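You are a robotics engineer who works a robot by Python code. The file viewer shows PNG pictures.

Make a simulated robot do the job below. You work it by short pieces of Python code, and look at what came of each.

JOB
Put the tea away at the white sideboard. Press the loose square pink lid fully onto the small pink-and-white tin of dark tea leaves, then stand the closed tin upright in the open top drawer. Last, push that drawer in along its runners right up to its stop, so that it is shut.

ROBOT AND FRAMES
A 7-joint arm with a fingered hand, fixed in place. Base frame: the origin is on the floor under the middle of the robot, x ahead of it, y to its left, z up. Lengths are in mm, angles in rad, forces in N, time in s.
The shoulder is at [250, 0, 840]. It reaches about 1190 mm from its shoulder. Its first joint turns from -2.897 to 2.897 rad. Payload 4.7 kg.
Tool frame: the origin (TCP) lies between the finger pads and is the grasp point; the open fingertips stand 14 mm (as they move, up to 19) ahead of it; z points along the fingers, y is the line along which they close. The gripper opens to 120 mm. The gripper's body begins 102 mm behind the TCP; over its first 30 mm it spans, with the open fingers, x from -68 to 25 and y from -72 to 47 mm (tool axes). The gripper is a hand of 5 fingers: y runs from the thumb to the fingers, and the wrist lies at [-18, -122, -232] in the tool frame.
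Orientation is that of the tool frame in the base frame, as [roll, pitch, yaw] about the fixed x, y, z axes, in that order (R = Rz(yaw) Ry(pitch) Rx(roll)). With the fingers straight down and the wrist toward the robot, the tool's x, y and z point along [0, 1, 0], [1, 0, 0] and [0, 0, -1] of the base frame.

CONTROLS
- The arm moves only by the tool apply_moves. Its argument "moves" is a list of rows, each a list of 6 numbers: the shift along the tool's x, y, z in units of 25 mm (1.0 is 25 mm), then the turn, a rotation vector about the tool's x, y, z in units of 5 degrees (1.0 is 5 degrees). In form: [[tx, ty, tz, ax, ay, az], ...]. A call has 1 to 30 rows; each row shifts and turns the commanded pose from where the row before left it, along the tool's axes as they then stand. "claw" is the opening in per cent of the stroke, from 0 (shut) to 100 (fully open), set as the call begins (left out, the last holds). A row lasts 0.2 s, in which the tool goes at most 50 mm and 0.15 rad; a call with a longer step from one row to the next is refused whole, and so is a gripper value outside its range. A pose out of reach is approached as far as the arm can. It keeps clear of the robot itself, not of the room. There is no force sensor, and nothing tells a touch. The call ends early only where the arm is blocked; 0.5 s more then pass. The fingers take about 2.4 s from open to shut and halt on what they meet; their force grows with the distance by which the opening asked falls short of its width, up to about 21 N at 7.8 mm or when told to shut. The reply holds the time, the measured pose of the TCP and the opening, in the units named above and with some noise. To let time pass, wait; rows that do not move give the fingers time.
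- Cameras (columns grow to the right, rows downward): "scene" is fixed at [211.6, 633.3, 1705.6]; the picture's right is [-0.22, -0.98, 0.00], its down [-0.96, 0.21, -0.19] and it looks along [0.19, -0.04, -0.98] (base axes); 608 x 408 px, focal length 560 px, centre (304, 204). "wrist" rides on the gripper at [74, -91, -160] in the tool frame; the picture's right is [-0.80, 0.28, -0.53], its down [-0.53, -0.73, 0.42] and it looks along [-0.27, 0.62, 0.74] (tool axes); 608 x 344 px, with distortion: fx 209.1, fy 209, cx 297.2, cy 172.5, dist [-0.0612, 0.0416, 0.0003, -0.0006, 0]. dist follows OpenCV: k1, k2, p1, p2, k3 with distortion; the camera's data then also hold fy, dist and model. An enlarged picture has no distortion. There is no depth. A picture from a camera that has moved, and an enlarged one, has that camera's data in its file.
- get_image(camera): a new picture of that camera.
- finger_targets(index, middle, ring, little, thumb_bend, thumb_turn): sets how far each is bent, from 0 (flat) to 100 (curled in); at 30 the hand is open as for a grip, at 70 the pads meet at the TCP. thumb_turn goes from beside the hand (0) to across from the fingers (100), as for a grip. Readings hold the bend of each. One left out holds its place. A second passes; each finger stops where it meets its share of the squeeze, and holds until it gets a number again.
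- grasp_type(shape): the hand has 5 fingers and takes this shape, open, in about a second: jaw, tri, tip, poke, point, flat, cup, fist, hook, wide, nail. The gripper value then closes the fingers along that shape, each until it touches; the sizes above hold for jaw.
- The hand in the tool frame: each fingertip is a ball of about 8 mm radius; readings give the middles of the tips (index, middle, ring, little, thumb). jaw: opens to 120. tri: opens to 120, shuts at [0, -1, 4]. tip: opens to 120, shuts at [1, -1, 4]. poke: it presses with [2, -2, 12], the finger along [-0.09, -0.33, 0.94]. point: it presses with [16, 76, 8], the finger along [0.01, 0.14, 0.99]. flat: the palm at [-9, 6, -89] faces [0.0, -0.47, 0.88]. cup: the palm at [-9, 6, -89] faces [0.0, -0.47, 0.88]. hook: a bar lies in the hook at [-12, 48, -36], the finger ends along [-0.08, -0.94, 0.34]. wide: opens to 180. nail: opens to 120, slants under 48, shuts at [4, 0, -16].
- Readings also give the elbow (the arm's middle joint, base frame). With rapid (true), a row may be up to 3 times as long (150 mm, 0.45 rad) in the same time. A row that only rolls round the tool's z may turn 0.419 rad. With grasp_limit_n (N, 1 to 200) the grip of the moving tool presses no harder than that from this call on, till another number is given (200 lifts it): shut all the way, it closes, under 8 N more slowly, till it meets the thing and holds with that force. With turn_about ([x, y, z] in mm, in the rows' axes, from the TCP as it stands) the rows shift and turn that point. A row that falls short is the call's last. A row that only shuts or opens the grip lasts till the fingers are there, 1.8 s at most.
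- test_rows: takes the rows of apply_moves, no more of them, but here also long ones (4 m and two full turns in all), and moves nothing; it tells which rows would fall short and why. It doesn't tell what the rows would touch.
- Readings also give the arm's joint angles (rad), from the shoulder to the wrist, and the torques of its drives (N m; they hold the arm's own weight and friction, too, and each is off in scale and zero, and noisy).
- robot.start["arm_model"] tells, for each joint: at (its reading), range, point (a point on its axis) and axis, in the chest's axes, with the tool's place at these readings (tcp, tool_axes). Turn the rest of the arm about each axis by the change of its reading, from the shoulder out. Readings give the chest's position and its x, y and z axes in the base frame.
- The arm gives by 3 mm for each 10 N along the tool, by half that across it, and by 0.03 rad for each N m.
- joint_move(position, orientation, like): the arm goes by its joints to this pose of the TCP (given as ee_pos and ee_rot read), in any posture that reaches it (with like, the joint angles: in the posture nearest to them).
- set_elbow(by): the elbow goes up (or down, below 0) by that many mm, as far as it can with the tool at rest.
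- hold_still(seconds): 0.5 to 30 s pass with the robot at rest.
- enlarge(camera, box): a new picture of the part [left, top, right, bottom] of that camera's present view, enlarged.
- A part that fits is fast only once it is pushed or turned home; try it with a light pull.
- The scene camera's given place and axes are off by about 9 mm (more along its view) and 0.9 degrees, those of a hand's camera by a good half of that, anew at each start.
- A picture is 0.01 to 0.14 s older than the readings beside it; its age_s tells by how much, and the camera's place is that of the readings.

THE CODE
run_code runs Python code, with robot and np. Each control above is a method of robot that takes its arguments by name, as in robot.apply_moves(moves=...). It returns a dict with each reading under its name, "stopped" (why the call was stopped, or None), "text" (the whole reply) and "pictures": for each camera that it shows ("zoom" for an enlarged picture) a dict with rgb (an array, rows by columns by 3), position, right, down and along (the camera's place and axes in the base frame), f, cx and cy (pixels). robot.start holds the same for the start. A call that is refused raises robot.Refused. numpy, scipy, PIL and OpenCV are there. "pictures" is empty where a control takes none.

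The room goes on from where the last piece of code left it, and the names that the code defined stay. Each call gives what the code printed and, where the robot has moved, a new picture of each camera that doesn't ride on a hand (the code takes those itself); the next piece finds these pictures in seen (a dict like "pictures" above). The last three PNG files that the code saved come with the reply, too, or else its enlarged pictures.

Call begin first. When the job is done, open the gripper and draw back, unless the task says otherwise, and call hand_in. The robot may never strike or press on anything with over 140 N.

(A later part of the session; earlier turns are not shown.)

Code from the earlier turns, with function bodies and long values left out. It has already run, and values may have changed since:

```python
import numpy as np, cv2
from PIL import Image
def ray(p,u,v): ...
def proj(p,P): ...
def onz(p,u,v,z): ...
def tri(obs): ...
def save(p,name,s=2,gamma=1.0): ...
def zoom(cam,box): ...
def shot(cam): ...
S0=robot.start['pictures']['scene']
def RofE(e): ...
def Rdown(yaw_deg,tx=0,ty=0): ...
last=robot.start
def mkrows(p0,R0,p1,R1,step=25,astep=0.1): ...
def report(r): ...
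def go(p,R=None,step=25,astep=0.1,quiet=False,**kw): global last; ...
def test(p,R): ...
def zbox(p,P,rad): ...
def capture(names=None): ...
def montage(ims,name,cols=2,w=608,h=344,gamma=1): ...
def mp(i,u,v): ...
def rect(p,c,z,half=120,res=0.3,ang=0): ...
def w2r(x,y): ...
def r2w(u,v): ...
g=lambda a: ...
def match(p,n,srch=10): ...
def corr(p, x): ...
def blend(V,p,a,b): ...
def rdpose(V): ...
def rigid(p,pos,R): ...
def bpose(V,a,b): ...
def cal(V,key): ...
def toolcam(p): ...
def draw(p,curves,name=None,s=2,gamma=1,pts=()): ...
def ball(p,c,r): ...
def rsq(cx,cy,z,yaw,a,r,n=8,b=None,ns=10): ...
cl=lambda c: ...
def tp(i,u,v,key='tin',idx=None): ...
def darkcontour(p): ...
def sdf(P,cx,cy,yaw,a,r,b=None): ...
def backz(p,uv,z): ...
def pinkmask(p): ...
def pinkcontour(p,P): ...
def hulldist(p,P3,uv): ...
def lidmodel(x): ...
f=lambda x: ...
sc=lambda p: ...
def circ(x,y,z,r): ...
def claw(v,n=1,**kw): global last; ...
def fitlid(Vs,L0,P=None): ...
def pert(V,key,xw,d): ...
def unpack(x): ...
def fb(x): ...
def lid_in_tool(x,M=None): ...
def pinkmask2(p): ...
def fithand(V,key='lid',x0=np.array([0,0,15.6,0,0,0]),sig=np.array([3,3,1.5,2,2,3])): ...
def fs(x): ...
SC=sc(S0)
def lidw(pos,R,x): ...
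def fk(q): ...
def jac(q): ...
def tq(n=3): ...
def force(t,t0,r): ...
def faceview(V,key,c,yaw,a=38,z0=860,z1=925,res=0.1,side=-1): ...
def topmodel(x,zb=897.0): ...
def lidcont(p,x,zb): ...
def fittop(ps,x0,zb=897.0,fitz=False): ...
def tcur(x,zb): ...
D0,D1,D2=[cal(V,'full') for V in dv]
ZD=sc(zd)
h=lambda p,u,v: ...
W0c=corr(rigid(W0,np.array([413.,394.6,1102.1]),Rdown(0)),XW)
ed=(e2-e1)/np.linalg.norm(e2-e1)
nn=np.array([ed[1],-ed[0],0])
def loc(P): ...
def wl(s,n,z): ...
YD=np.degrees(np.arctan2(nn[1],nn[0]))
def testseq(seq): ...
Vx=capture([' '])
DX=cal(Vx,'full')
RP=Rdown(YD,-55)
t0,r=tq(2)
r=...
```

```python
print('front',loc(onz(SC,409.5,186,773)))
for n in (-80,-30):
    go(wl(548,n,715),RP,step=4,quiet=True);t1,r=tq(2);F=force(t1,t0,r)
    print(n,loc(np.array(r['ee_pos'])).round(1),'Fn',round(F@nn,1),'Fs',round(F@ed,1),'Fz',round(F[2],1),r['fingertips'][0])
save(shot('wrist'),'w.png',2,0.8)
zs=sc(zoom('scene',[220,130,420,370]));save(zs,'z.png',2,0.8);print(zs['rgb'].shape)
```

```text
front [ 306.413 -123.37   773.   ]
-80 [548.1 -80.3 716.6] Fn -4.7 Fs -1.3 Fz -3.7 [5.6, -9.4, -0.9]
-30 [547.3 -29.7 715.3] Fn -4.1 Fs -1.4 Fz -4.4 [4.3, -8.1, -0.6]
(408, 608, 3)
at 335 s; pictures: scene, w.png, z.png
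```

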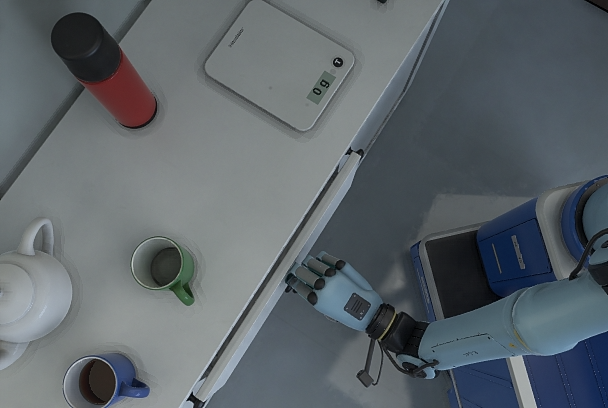

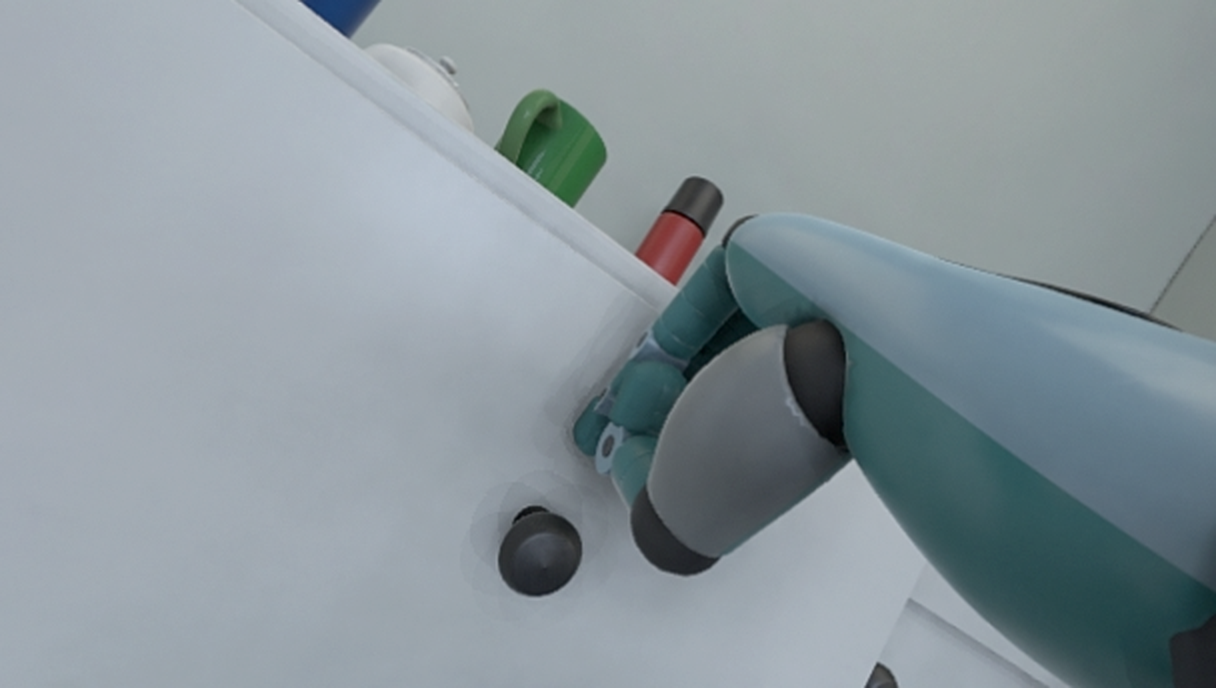

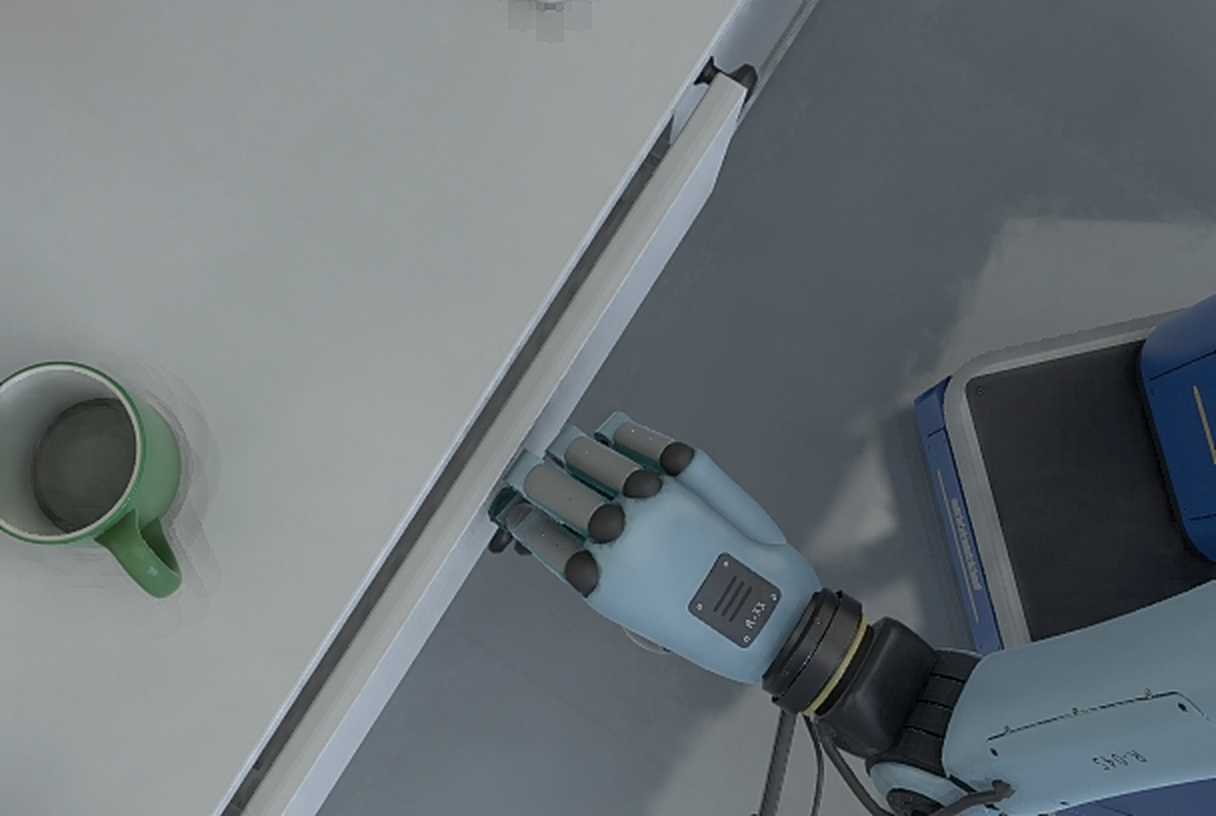

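```python
print(testseq([(wl(548,-48,715),RP),(wl(488,-48,715),RP),(wl(488,-48,685),RP),(wl(488,25,685),RP)]).split('\n')[0])
go(wl(548,-48,715),RP,step=5);go(wl(488,-48,715),RP,step=10);go(wl(488,-48,685),RP,step=8);go(wl(488,-40,685),RP,step=2);t0,r=tq(2)
for n in (-30,-20,-12,-6,-2,2,5,8,11,14,17,20,23):
    go(wl(488,n,685),RP,step=2,quiet=True);t1,r=tq(2);F=force(t1,t0,r);q=loc(np.array(r['ee_pos']))
    print(n,q.round(1),'Fn',round(F@nn,1),'Fs',round(F@ed,1),'Fz',round(F[2],1),r['fingertips'][0],r['fingertips'][1])
    if F@nn<-16 or n-q[1]>7: break
save(shot('wrist'),'w.png',2,0.8)
zs=sc(zoom('scene',[220,130,420,370]));save(zs,'z.png',2,0.8)
```

```text
every row is in reach
t 336.6 pos [276.2, 626.4, 715.4] err [0.6 1.2 0.4] aerr [-0.02 -0.23 -0.08] gap 0.0 stopped None
t 338.6 pos [319.0, 583.9, 715.7] err [1.3 1.4 0.7] aerr [-0.01 -0.15 -0.03] gap 0.0 stopped None
t 339.8 pos [319.1, 582.3, 686.1] err [ 1.4 -0.2  1.1] aerr [-0.06 -0.19 -0.03] gap 0.0 stopped None
t 340.8 pos [324.1, 589.0, 684.6] err [ 0.7  0.9 -0.4] aerr [-0.14 -0.11  0.03] gap 0.0 stopped None
-30 [487.7 -29.5 685. ] Fn -4.6 Fs 0.8 Fz -1.7 [2.8, 0.4, 3.1] [-11.5, -3.5, -55.7]
-20 [487.  -19.8 686.2] Fn -4.9 Fs 0.4 Fz -2.3 [2.1, 0.0, 2.5] [-11.5, -3.5, -55.7]
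-12 [487.3 -11.  685.9] Fn 0.4 Fs 0.0 Fz -1.3 [3.5, 0.9, 4.2] [-11.5, -3.5, -55.7]
-6 [486.   -4.  684.8] Fn 0.2 Fs 0.1 Fz -1.5 [3.5, 0.9, 4.2] [-11.5, -3.5, -55.7]
-2 [486.7  -1.7 686.3] Fn -0.8 Fs -0.3 Fz -1.2 [3.8, -0.1, 2.7] [-11.5, -3.5, -55.7]
2 [485.1   1.  685.5] Fn -7.0 Fs 0.2 Fz -2.4 [3.4, -2.9, 2.3] [-11.5, -3.5, -55.7]
5 [486.8   0.9 684.6] Fn -15.3 Fs -0.4 Fz -3.0 [3.3, -2.1, 2.6] [-11.5, -3.5, -55.7]
8 [486.6   3.  685.9] Fn -20.9 Fs -1.8 Fz -0.2 [2.2, -3.2, 1.9] [-11.5, -3.5, -55.7]
at 360 s; pictures: scene, w.png, z.png
```

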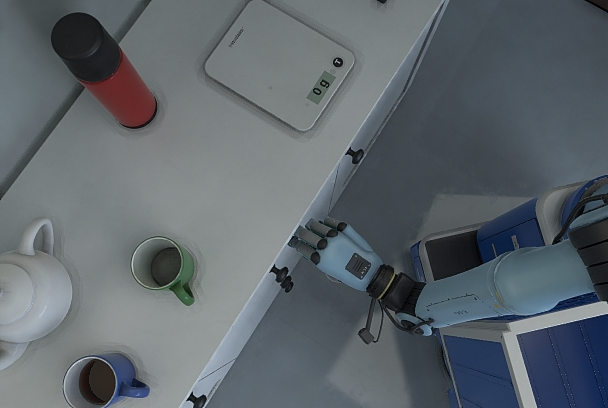

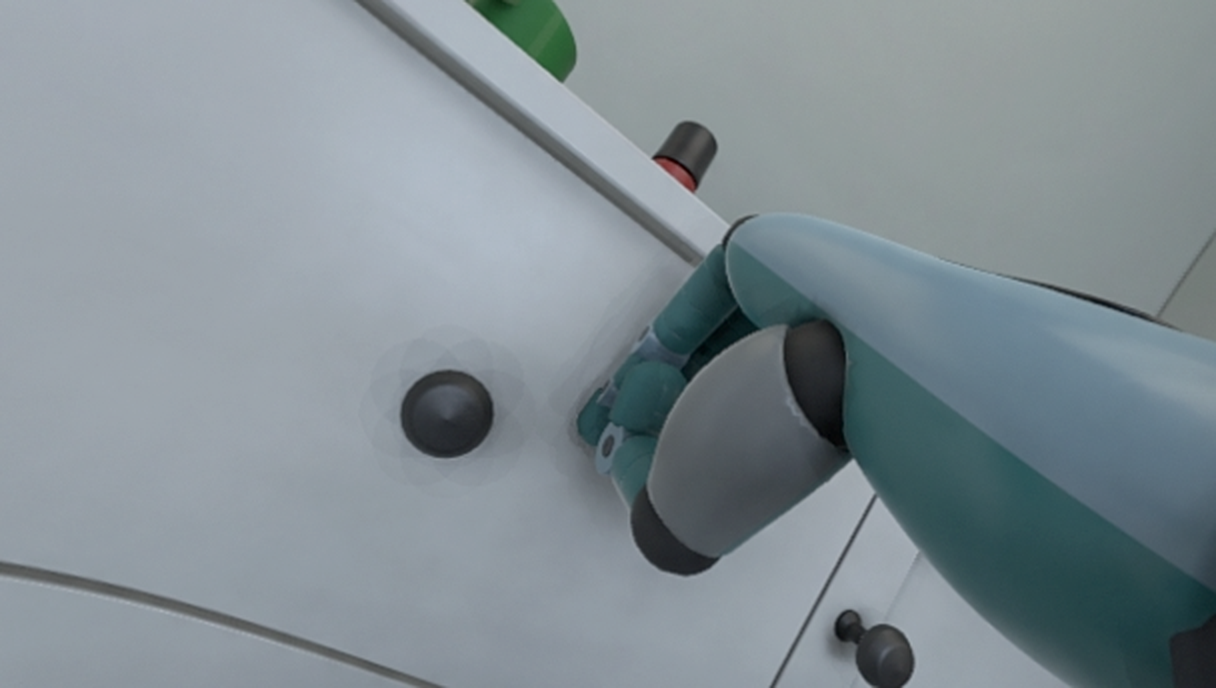

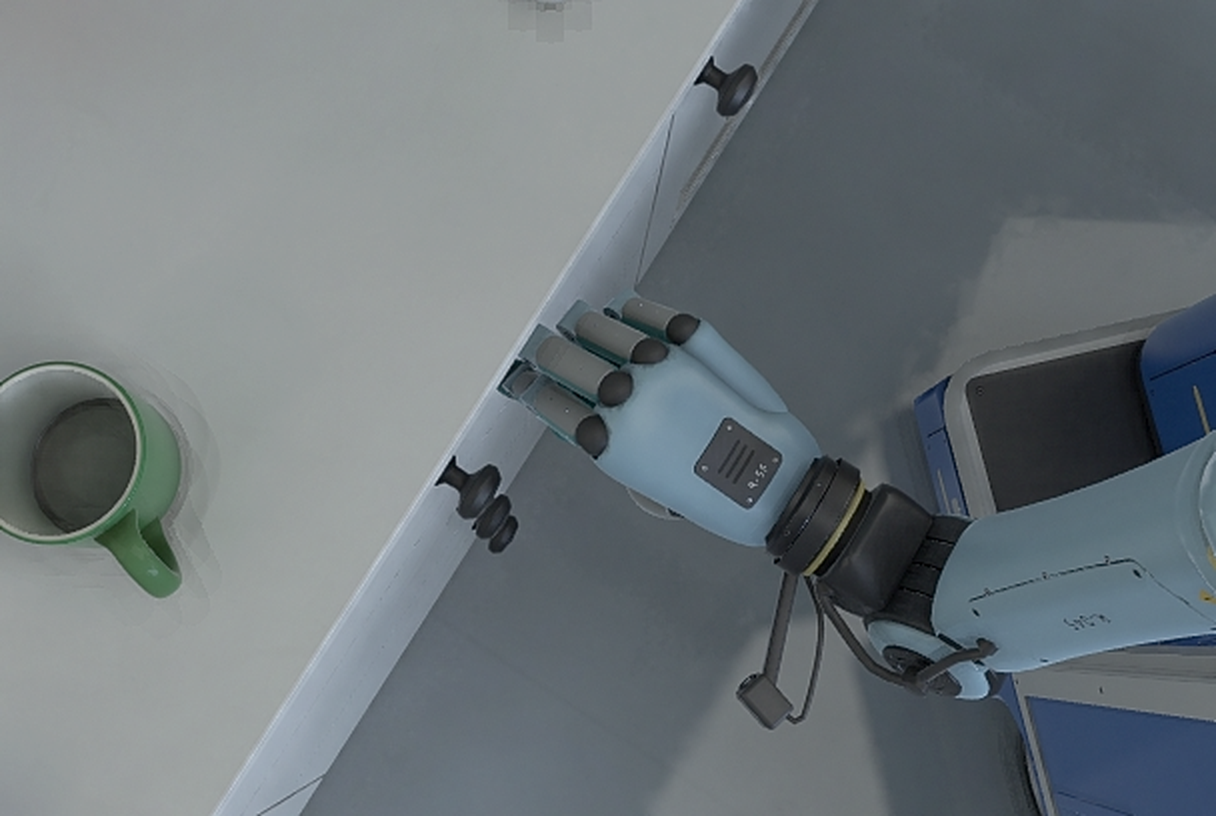

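```python
go(wl(488,-20,685),RP,step=3);go(wl(488,-140,720),RP,step=12)
robot.hold_still(seconds=2)
Vf=capture([' ']);save(Vf['full'],'w.png',2,0.8)
go(wl(450,-200,900),Rdown(60,-20),step=20)
robot.grasp_type(shape='jaw');claw(100,n=2,grasp_limit_n=200)
go([400,360,1050],Rdown(30),step=25)
robot.hold_still(seconds=3)
zs=sc(zoom('scene',[170,130,400,408]))
ks=[wl(s,-14,663) for s in (277,550.5,825)]
draw(zs,[(ball(zs,k,16),'lime') for k in ks],'z.png',gamma=0.8)
S1=shot('scene');Image.fromarray(cv2.addWeighted(S0['rgb'],.5,S1['rgb'],.5,0)).resize((1216,816),Image.LANCZOS).save('z2.png')
```

```text
t 362.4 pos [338.5, 602.9, 686.2] err [0.9 0.7 1.2] aerr [ 0.07 -0.15  0.09] gap 0.0 stopped None
t 365.0 pos [253.0, 517.5, 720.8] err [ 0.7 -0.3  0.8] aerr [ 0.07 -0.15  0.09] gap 0.0 stopped None
t 371.6 pos [236.2, 448.5, 901.9] err [-0.2 -0.1  1.9] aerr [ 0.05 -0.09  0.23] gap 0.0 stopped None
claw 100 gap 114.1 bend [31.0, 30.0, 30.0, 30.0, 33.0, 97.0] tips [[6.7, 65.6, 4.8], [-13.1, 67.5, 5.2], [-33.4, 69.1, -0.3], [-51.0, 66.8, -21.9], [0.4, -69.4, 2.2]]
t 375.8 pos [399.2, 359.5, 1051.2] err [-0.8 -0.5  1.2] aerr [ 0.22 -0.04 -0.08] gap 114.1 stopped None
at 379 s; pictures: scene, w.png, z.png, z2.png
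```

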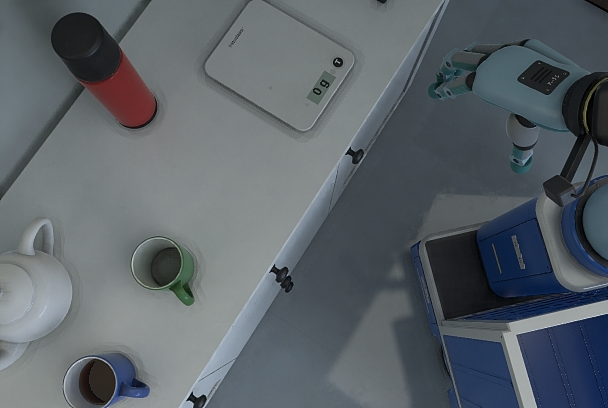

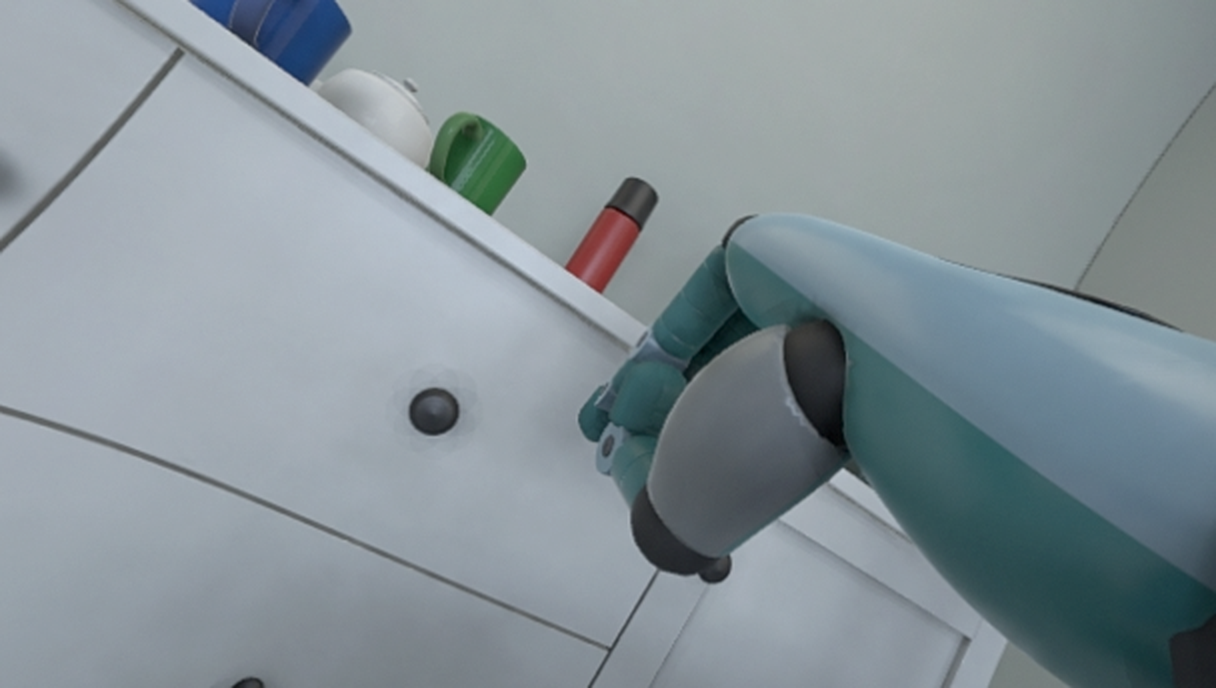

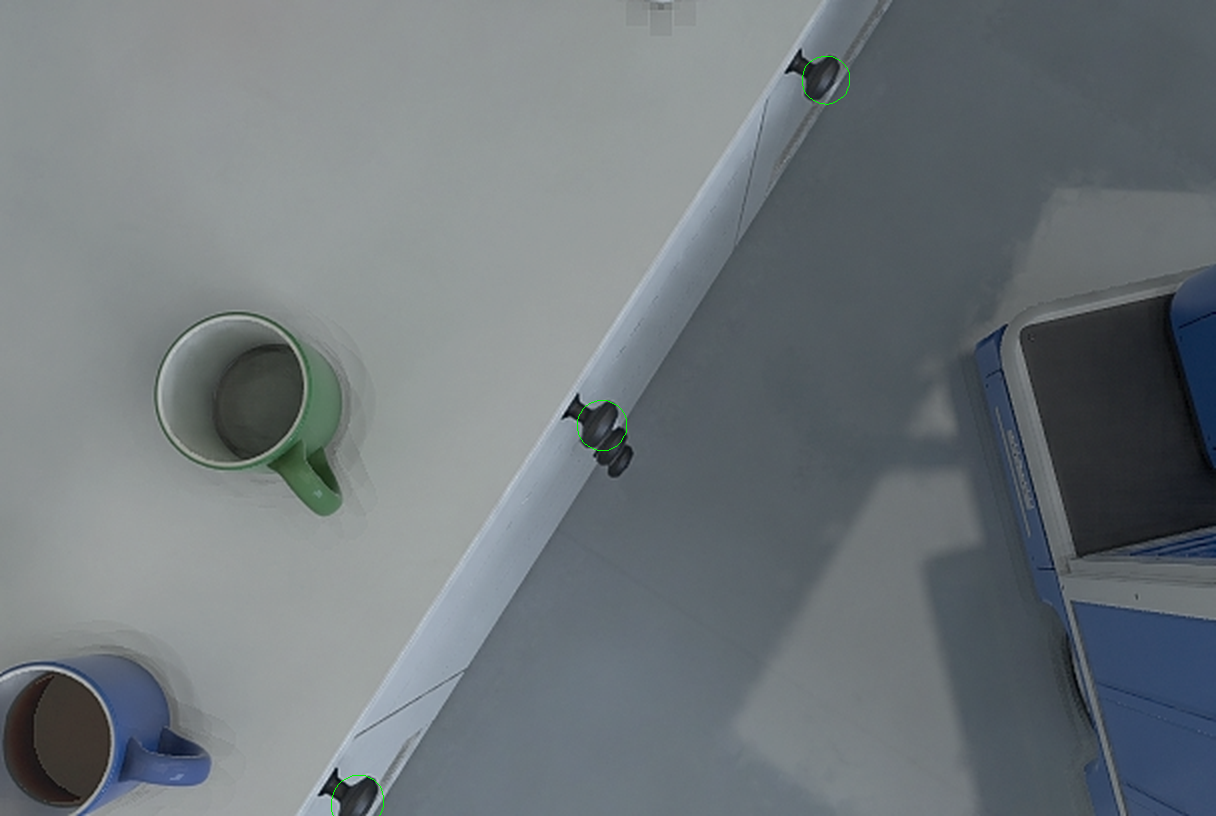

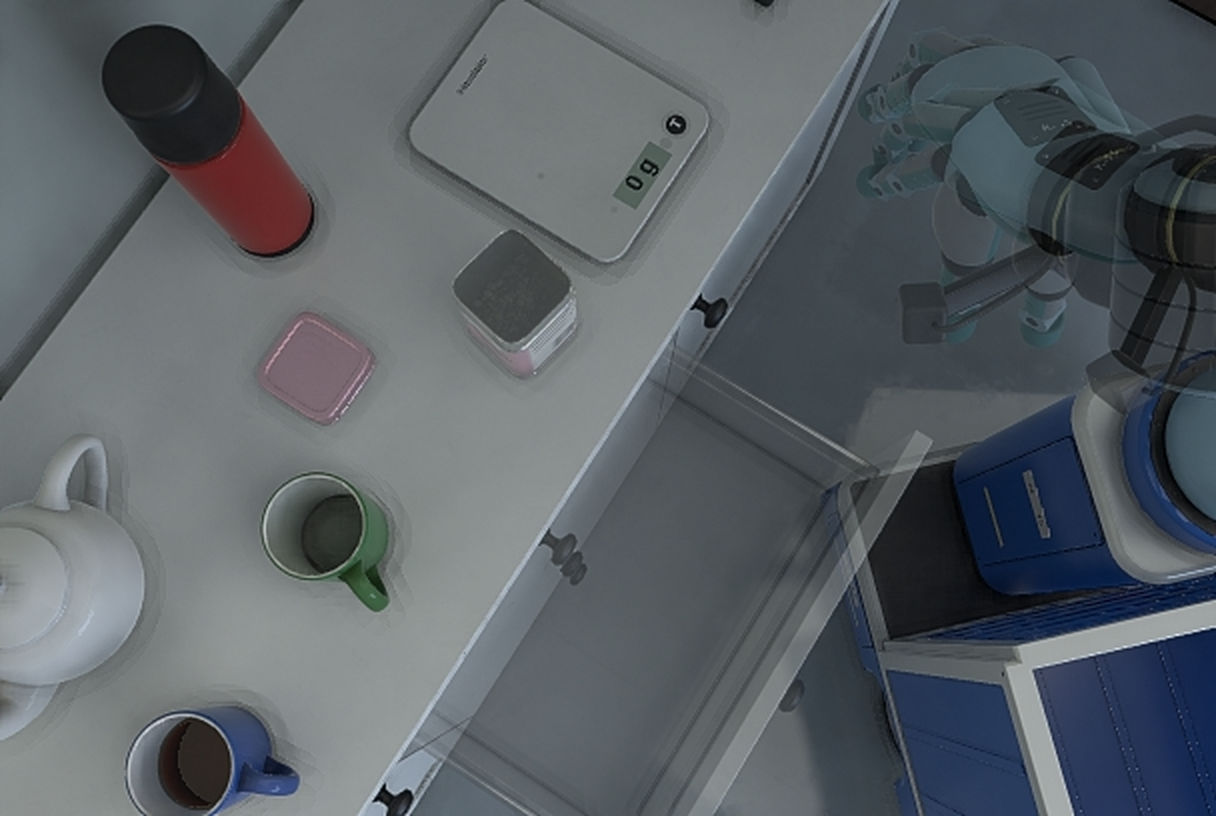

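Request:
hand_in()

```text
Handed in.
```

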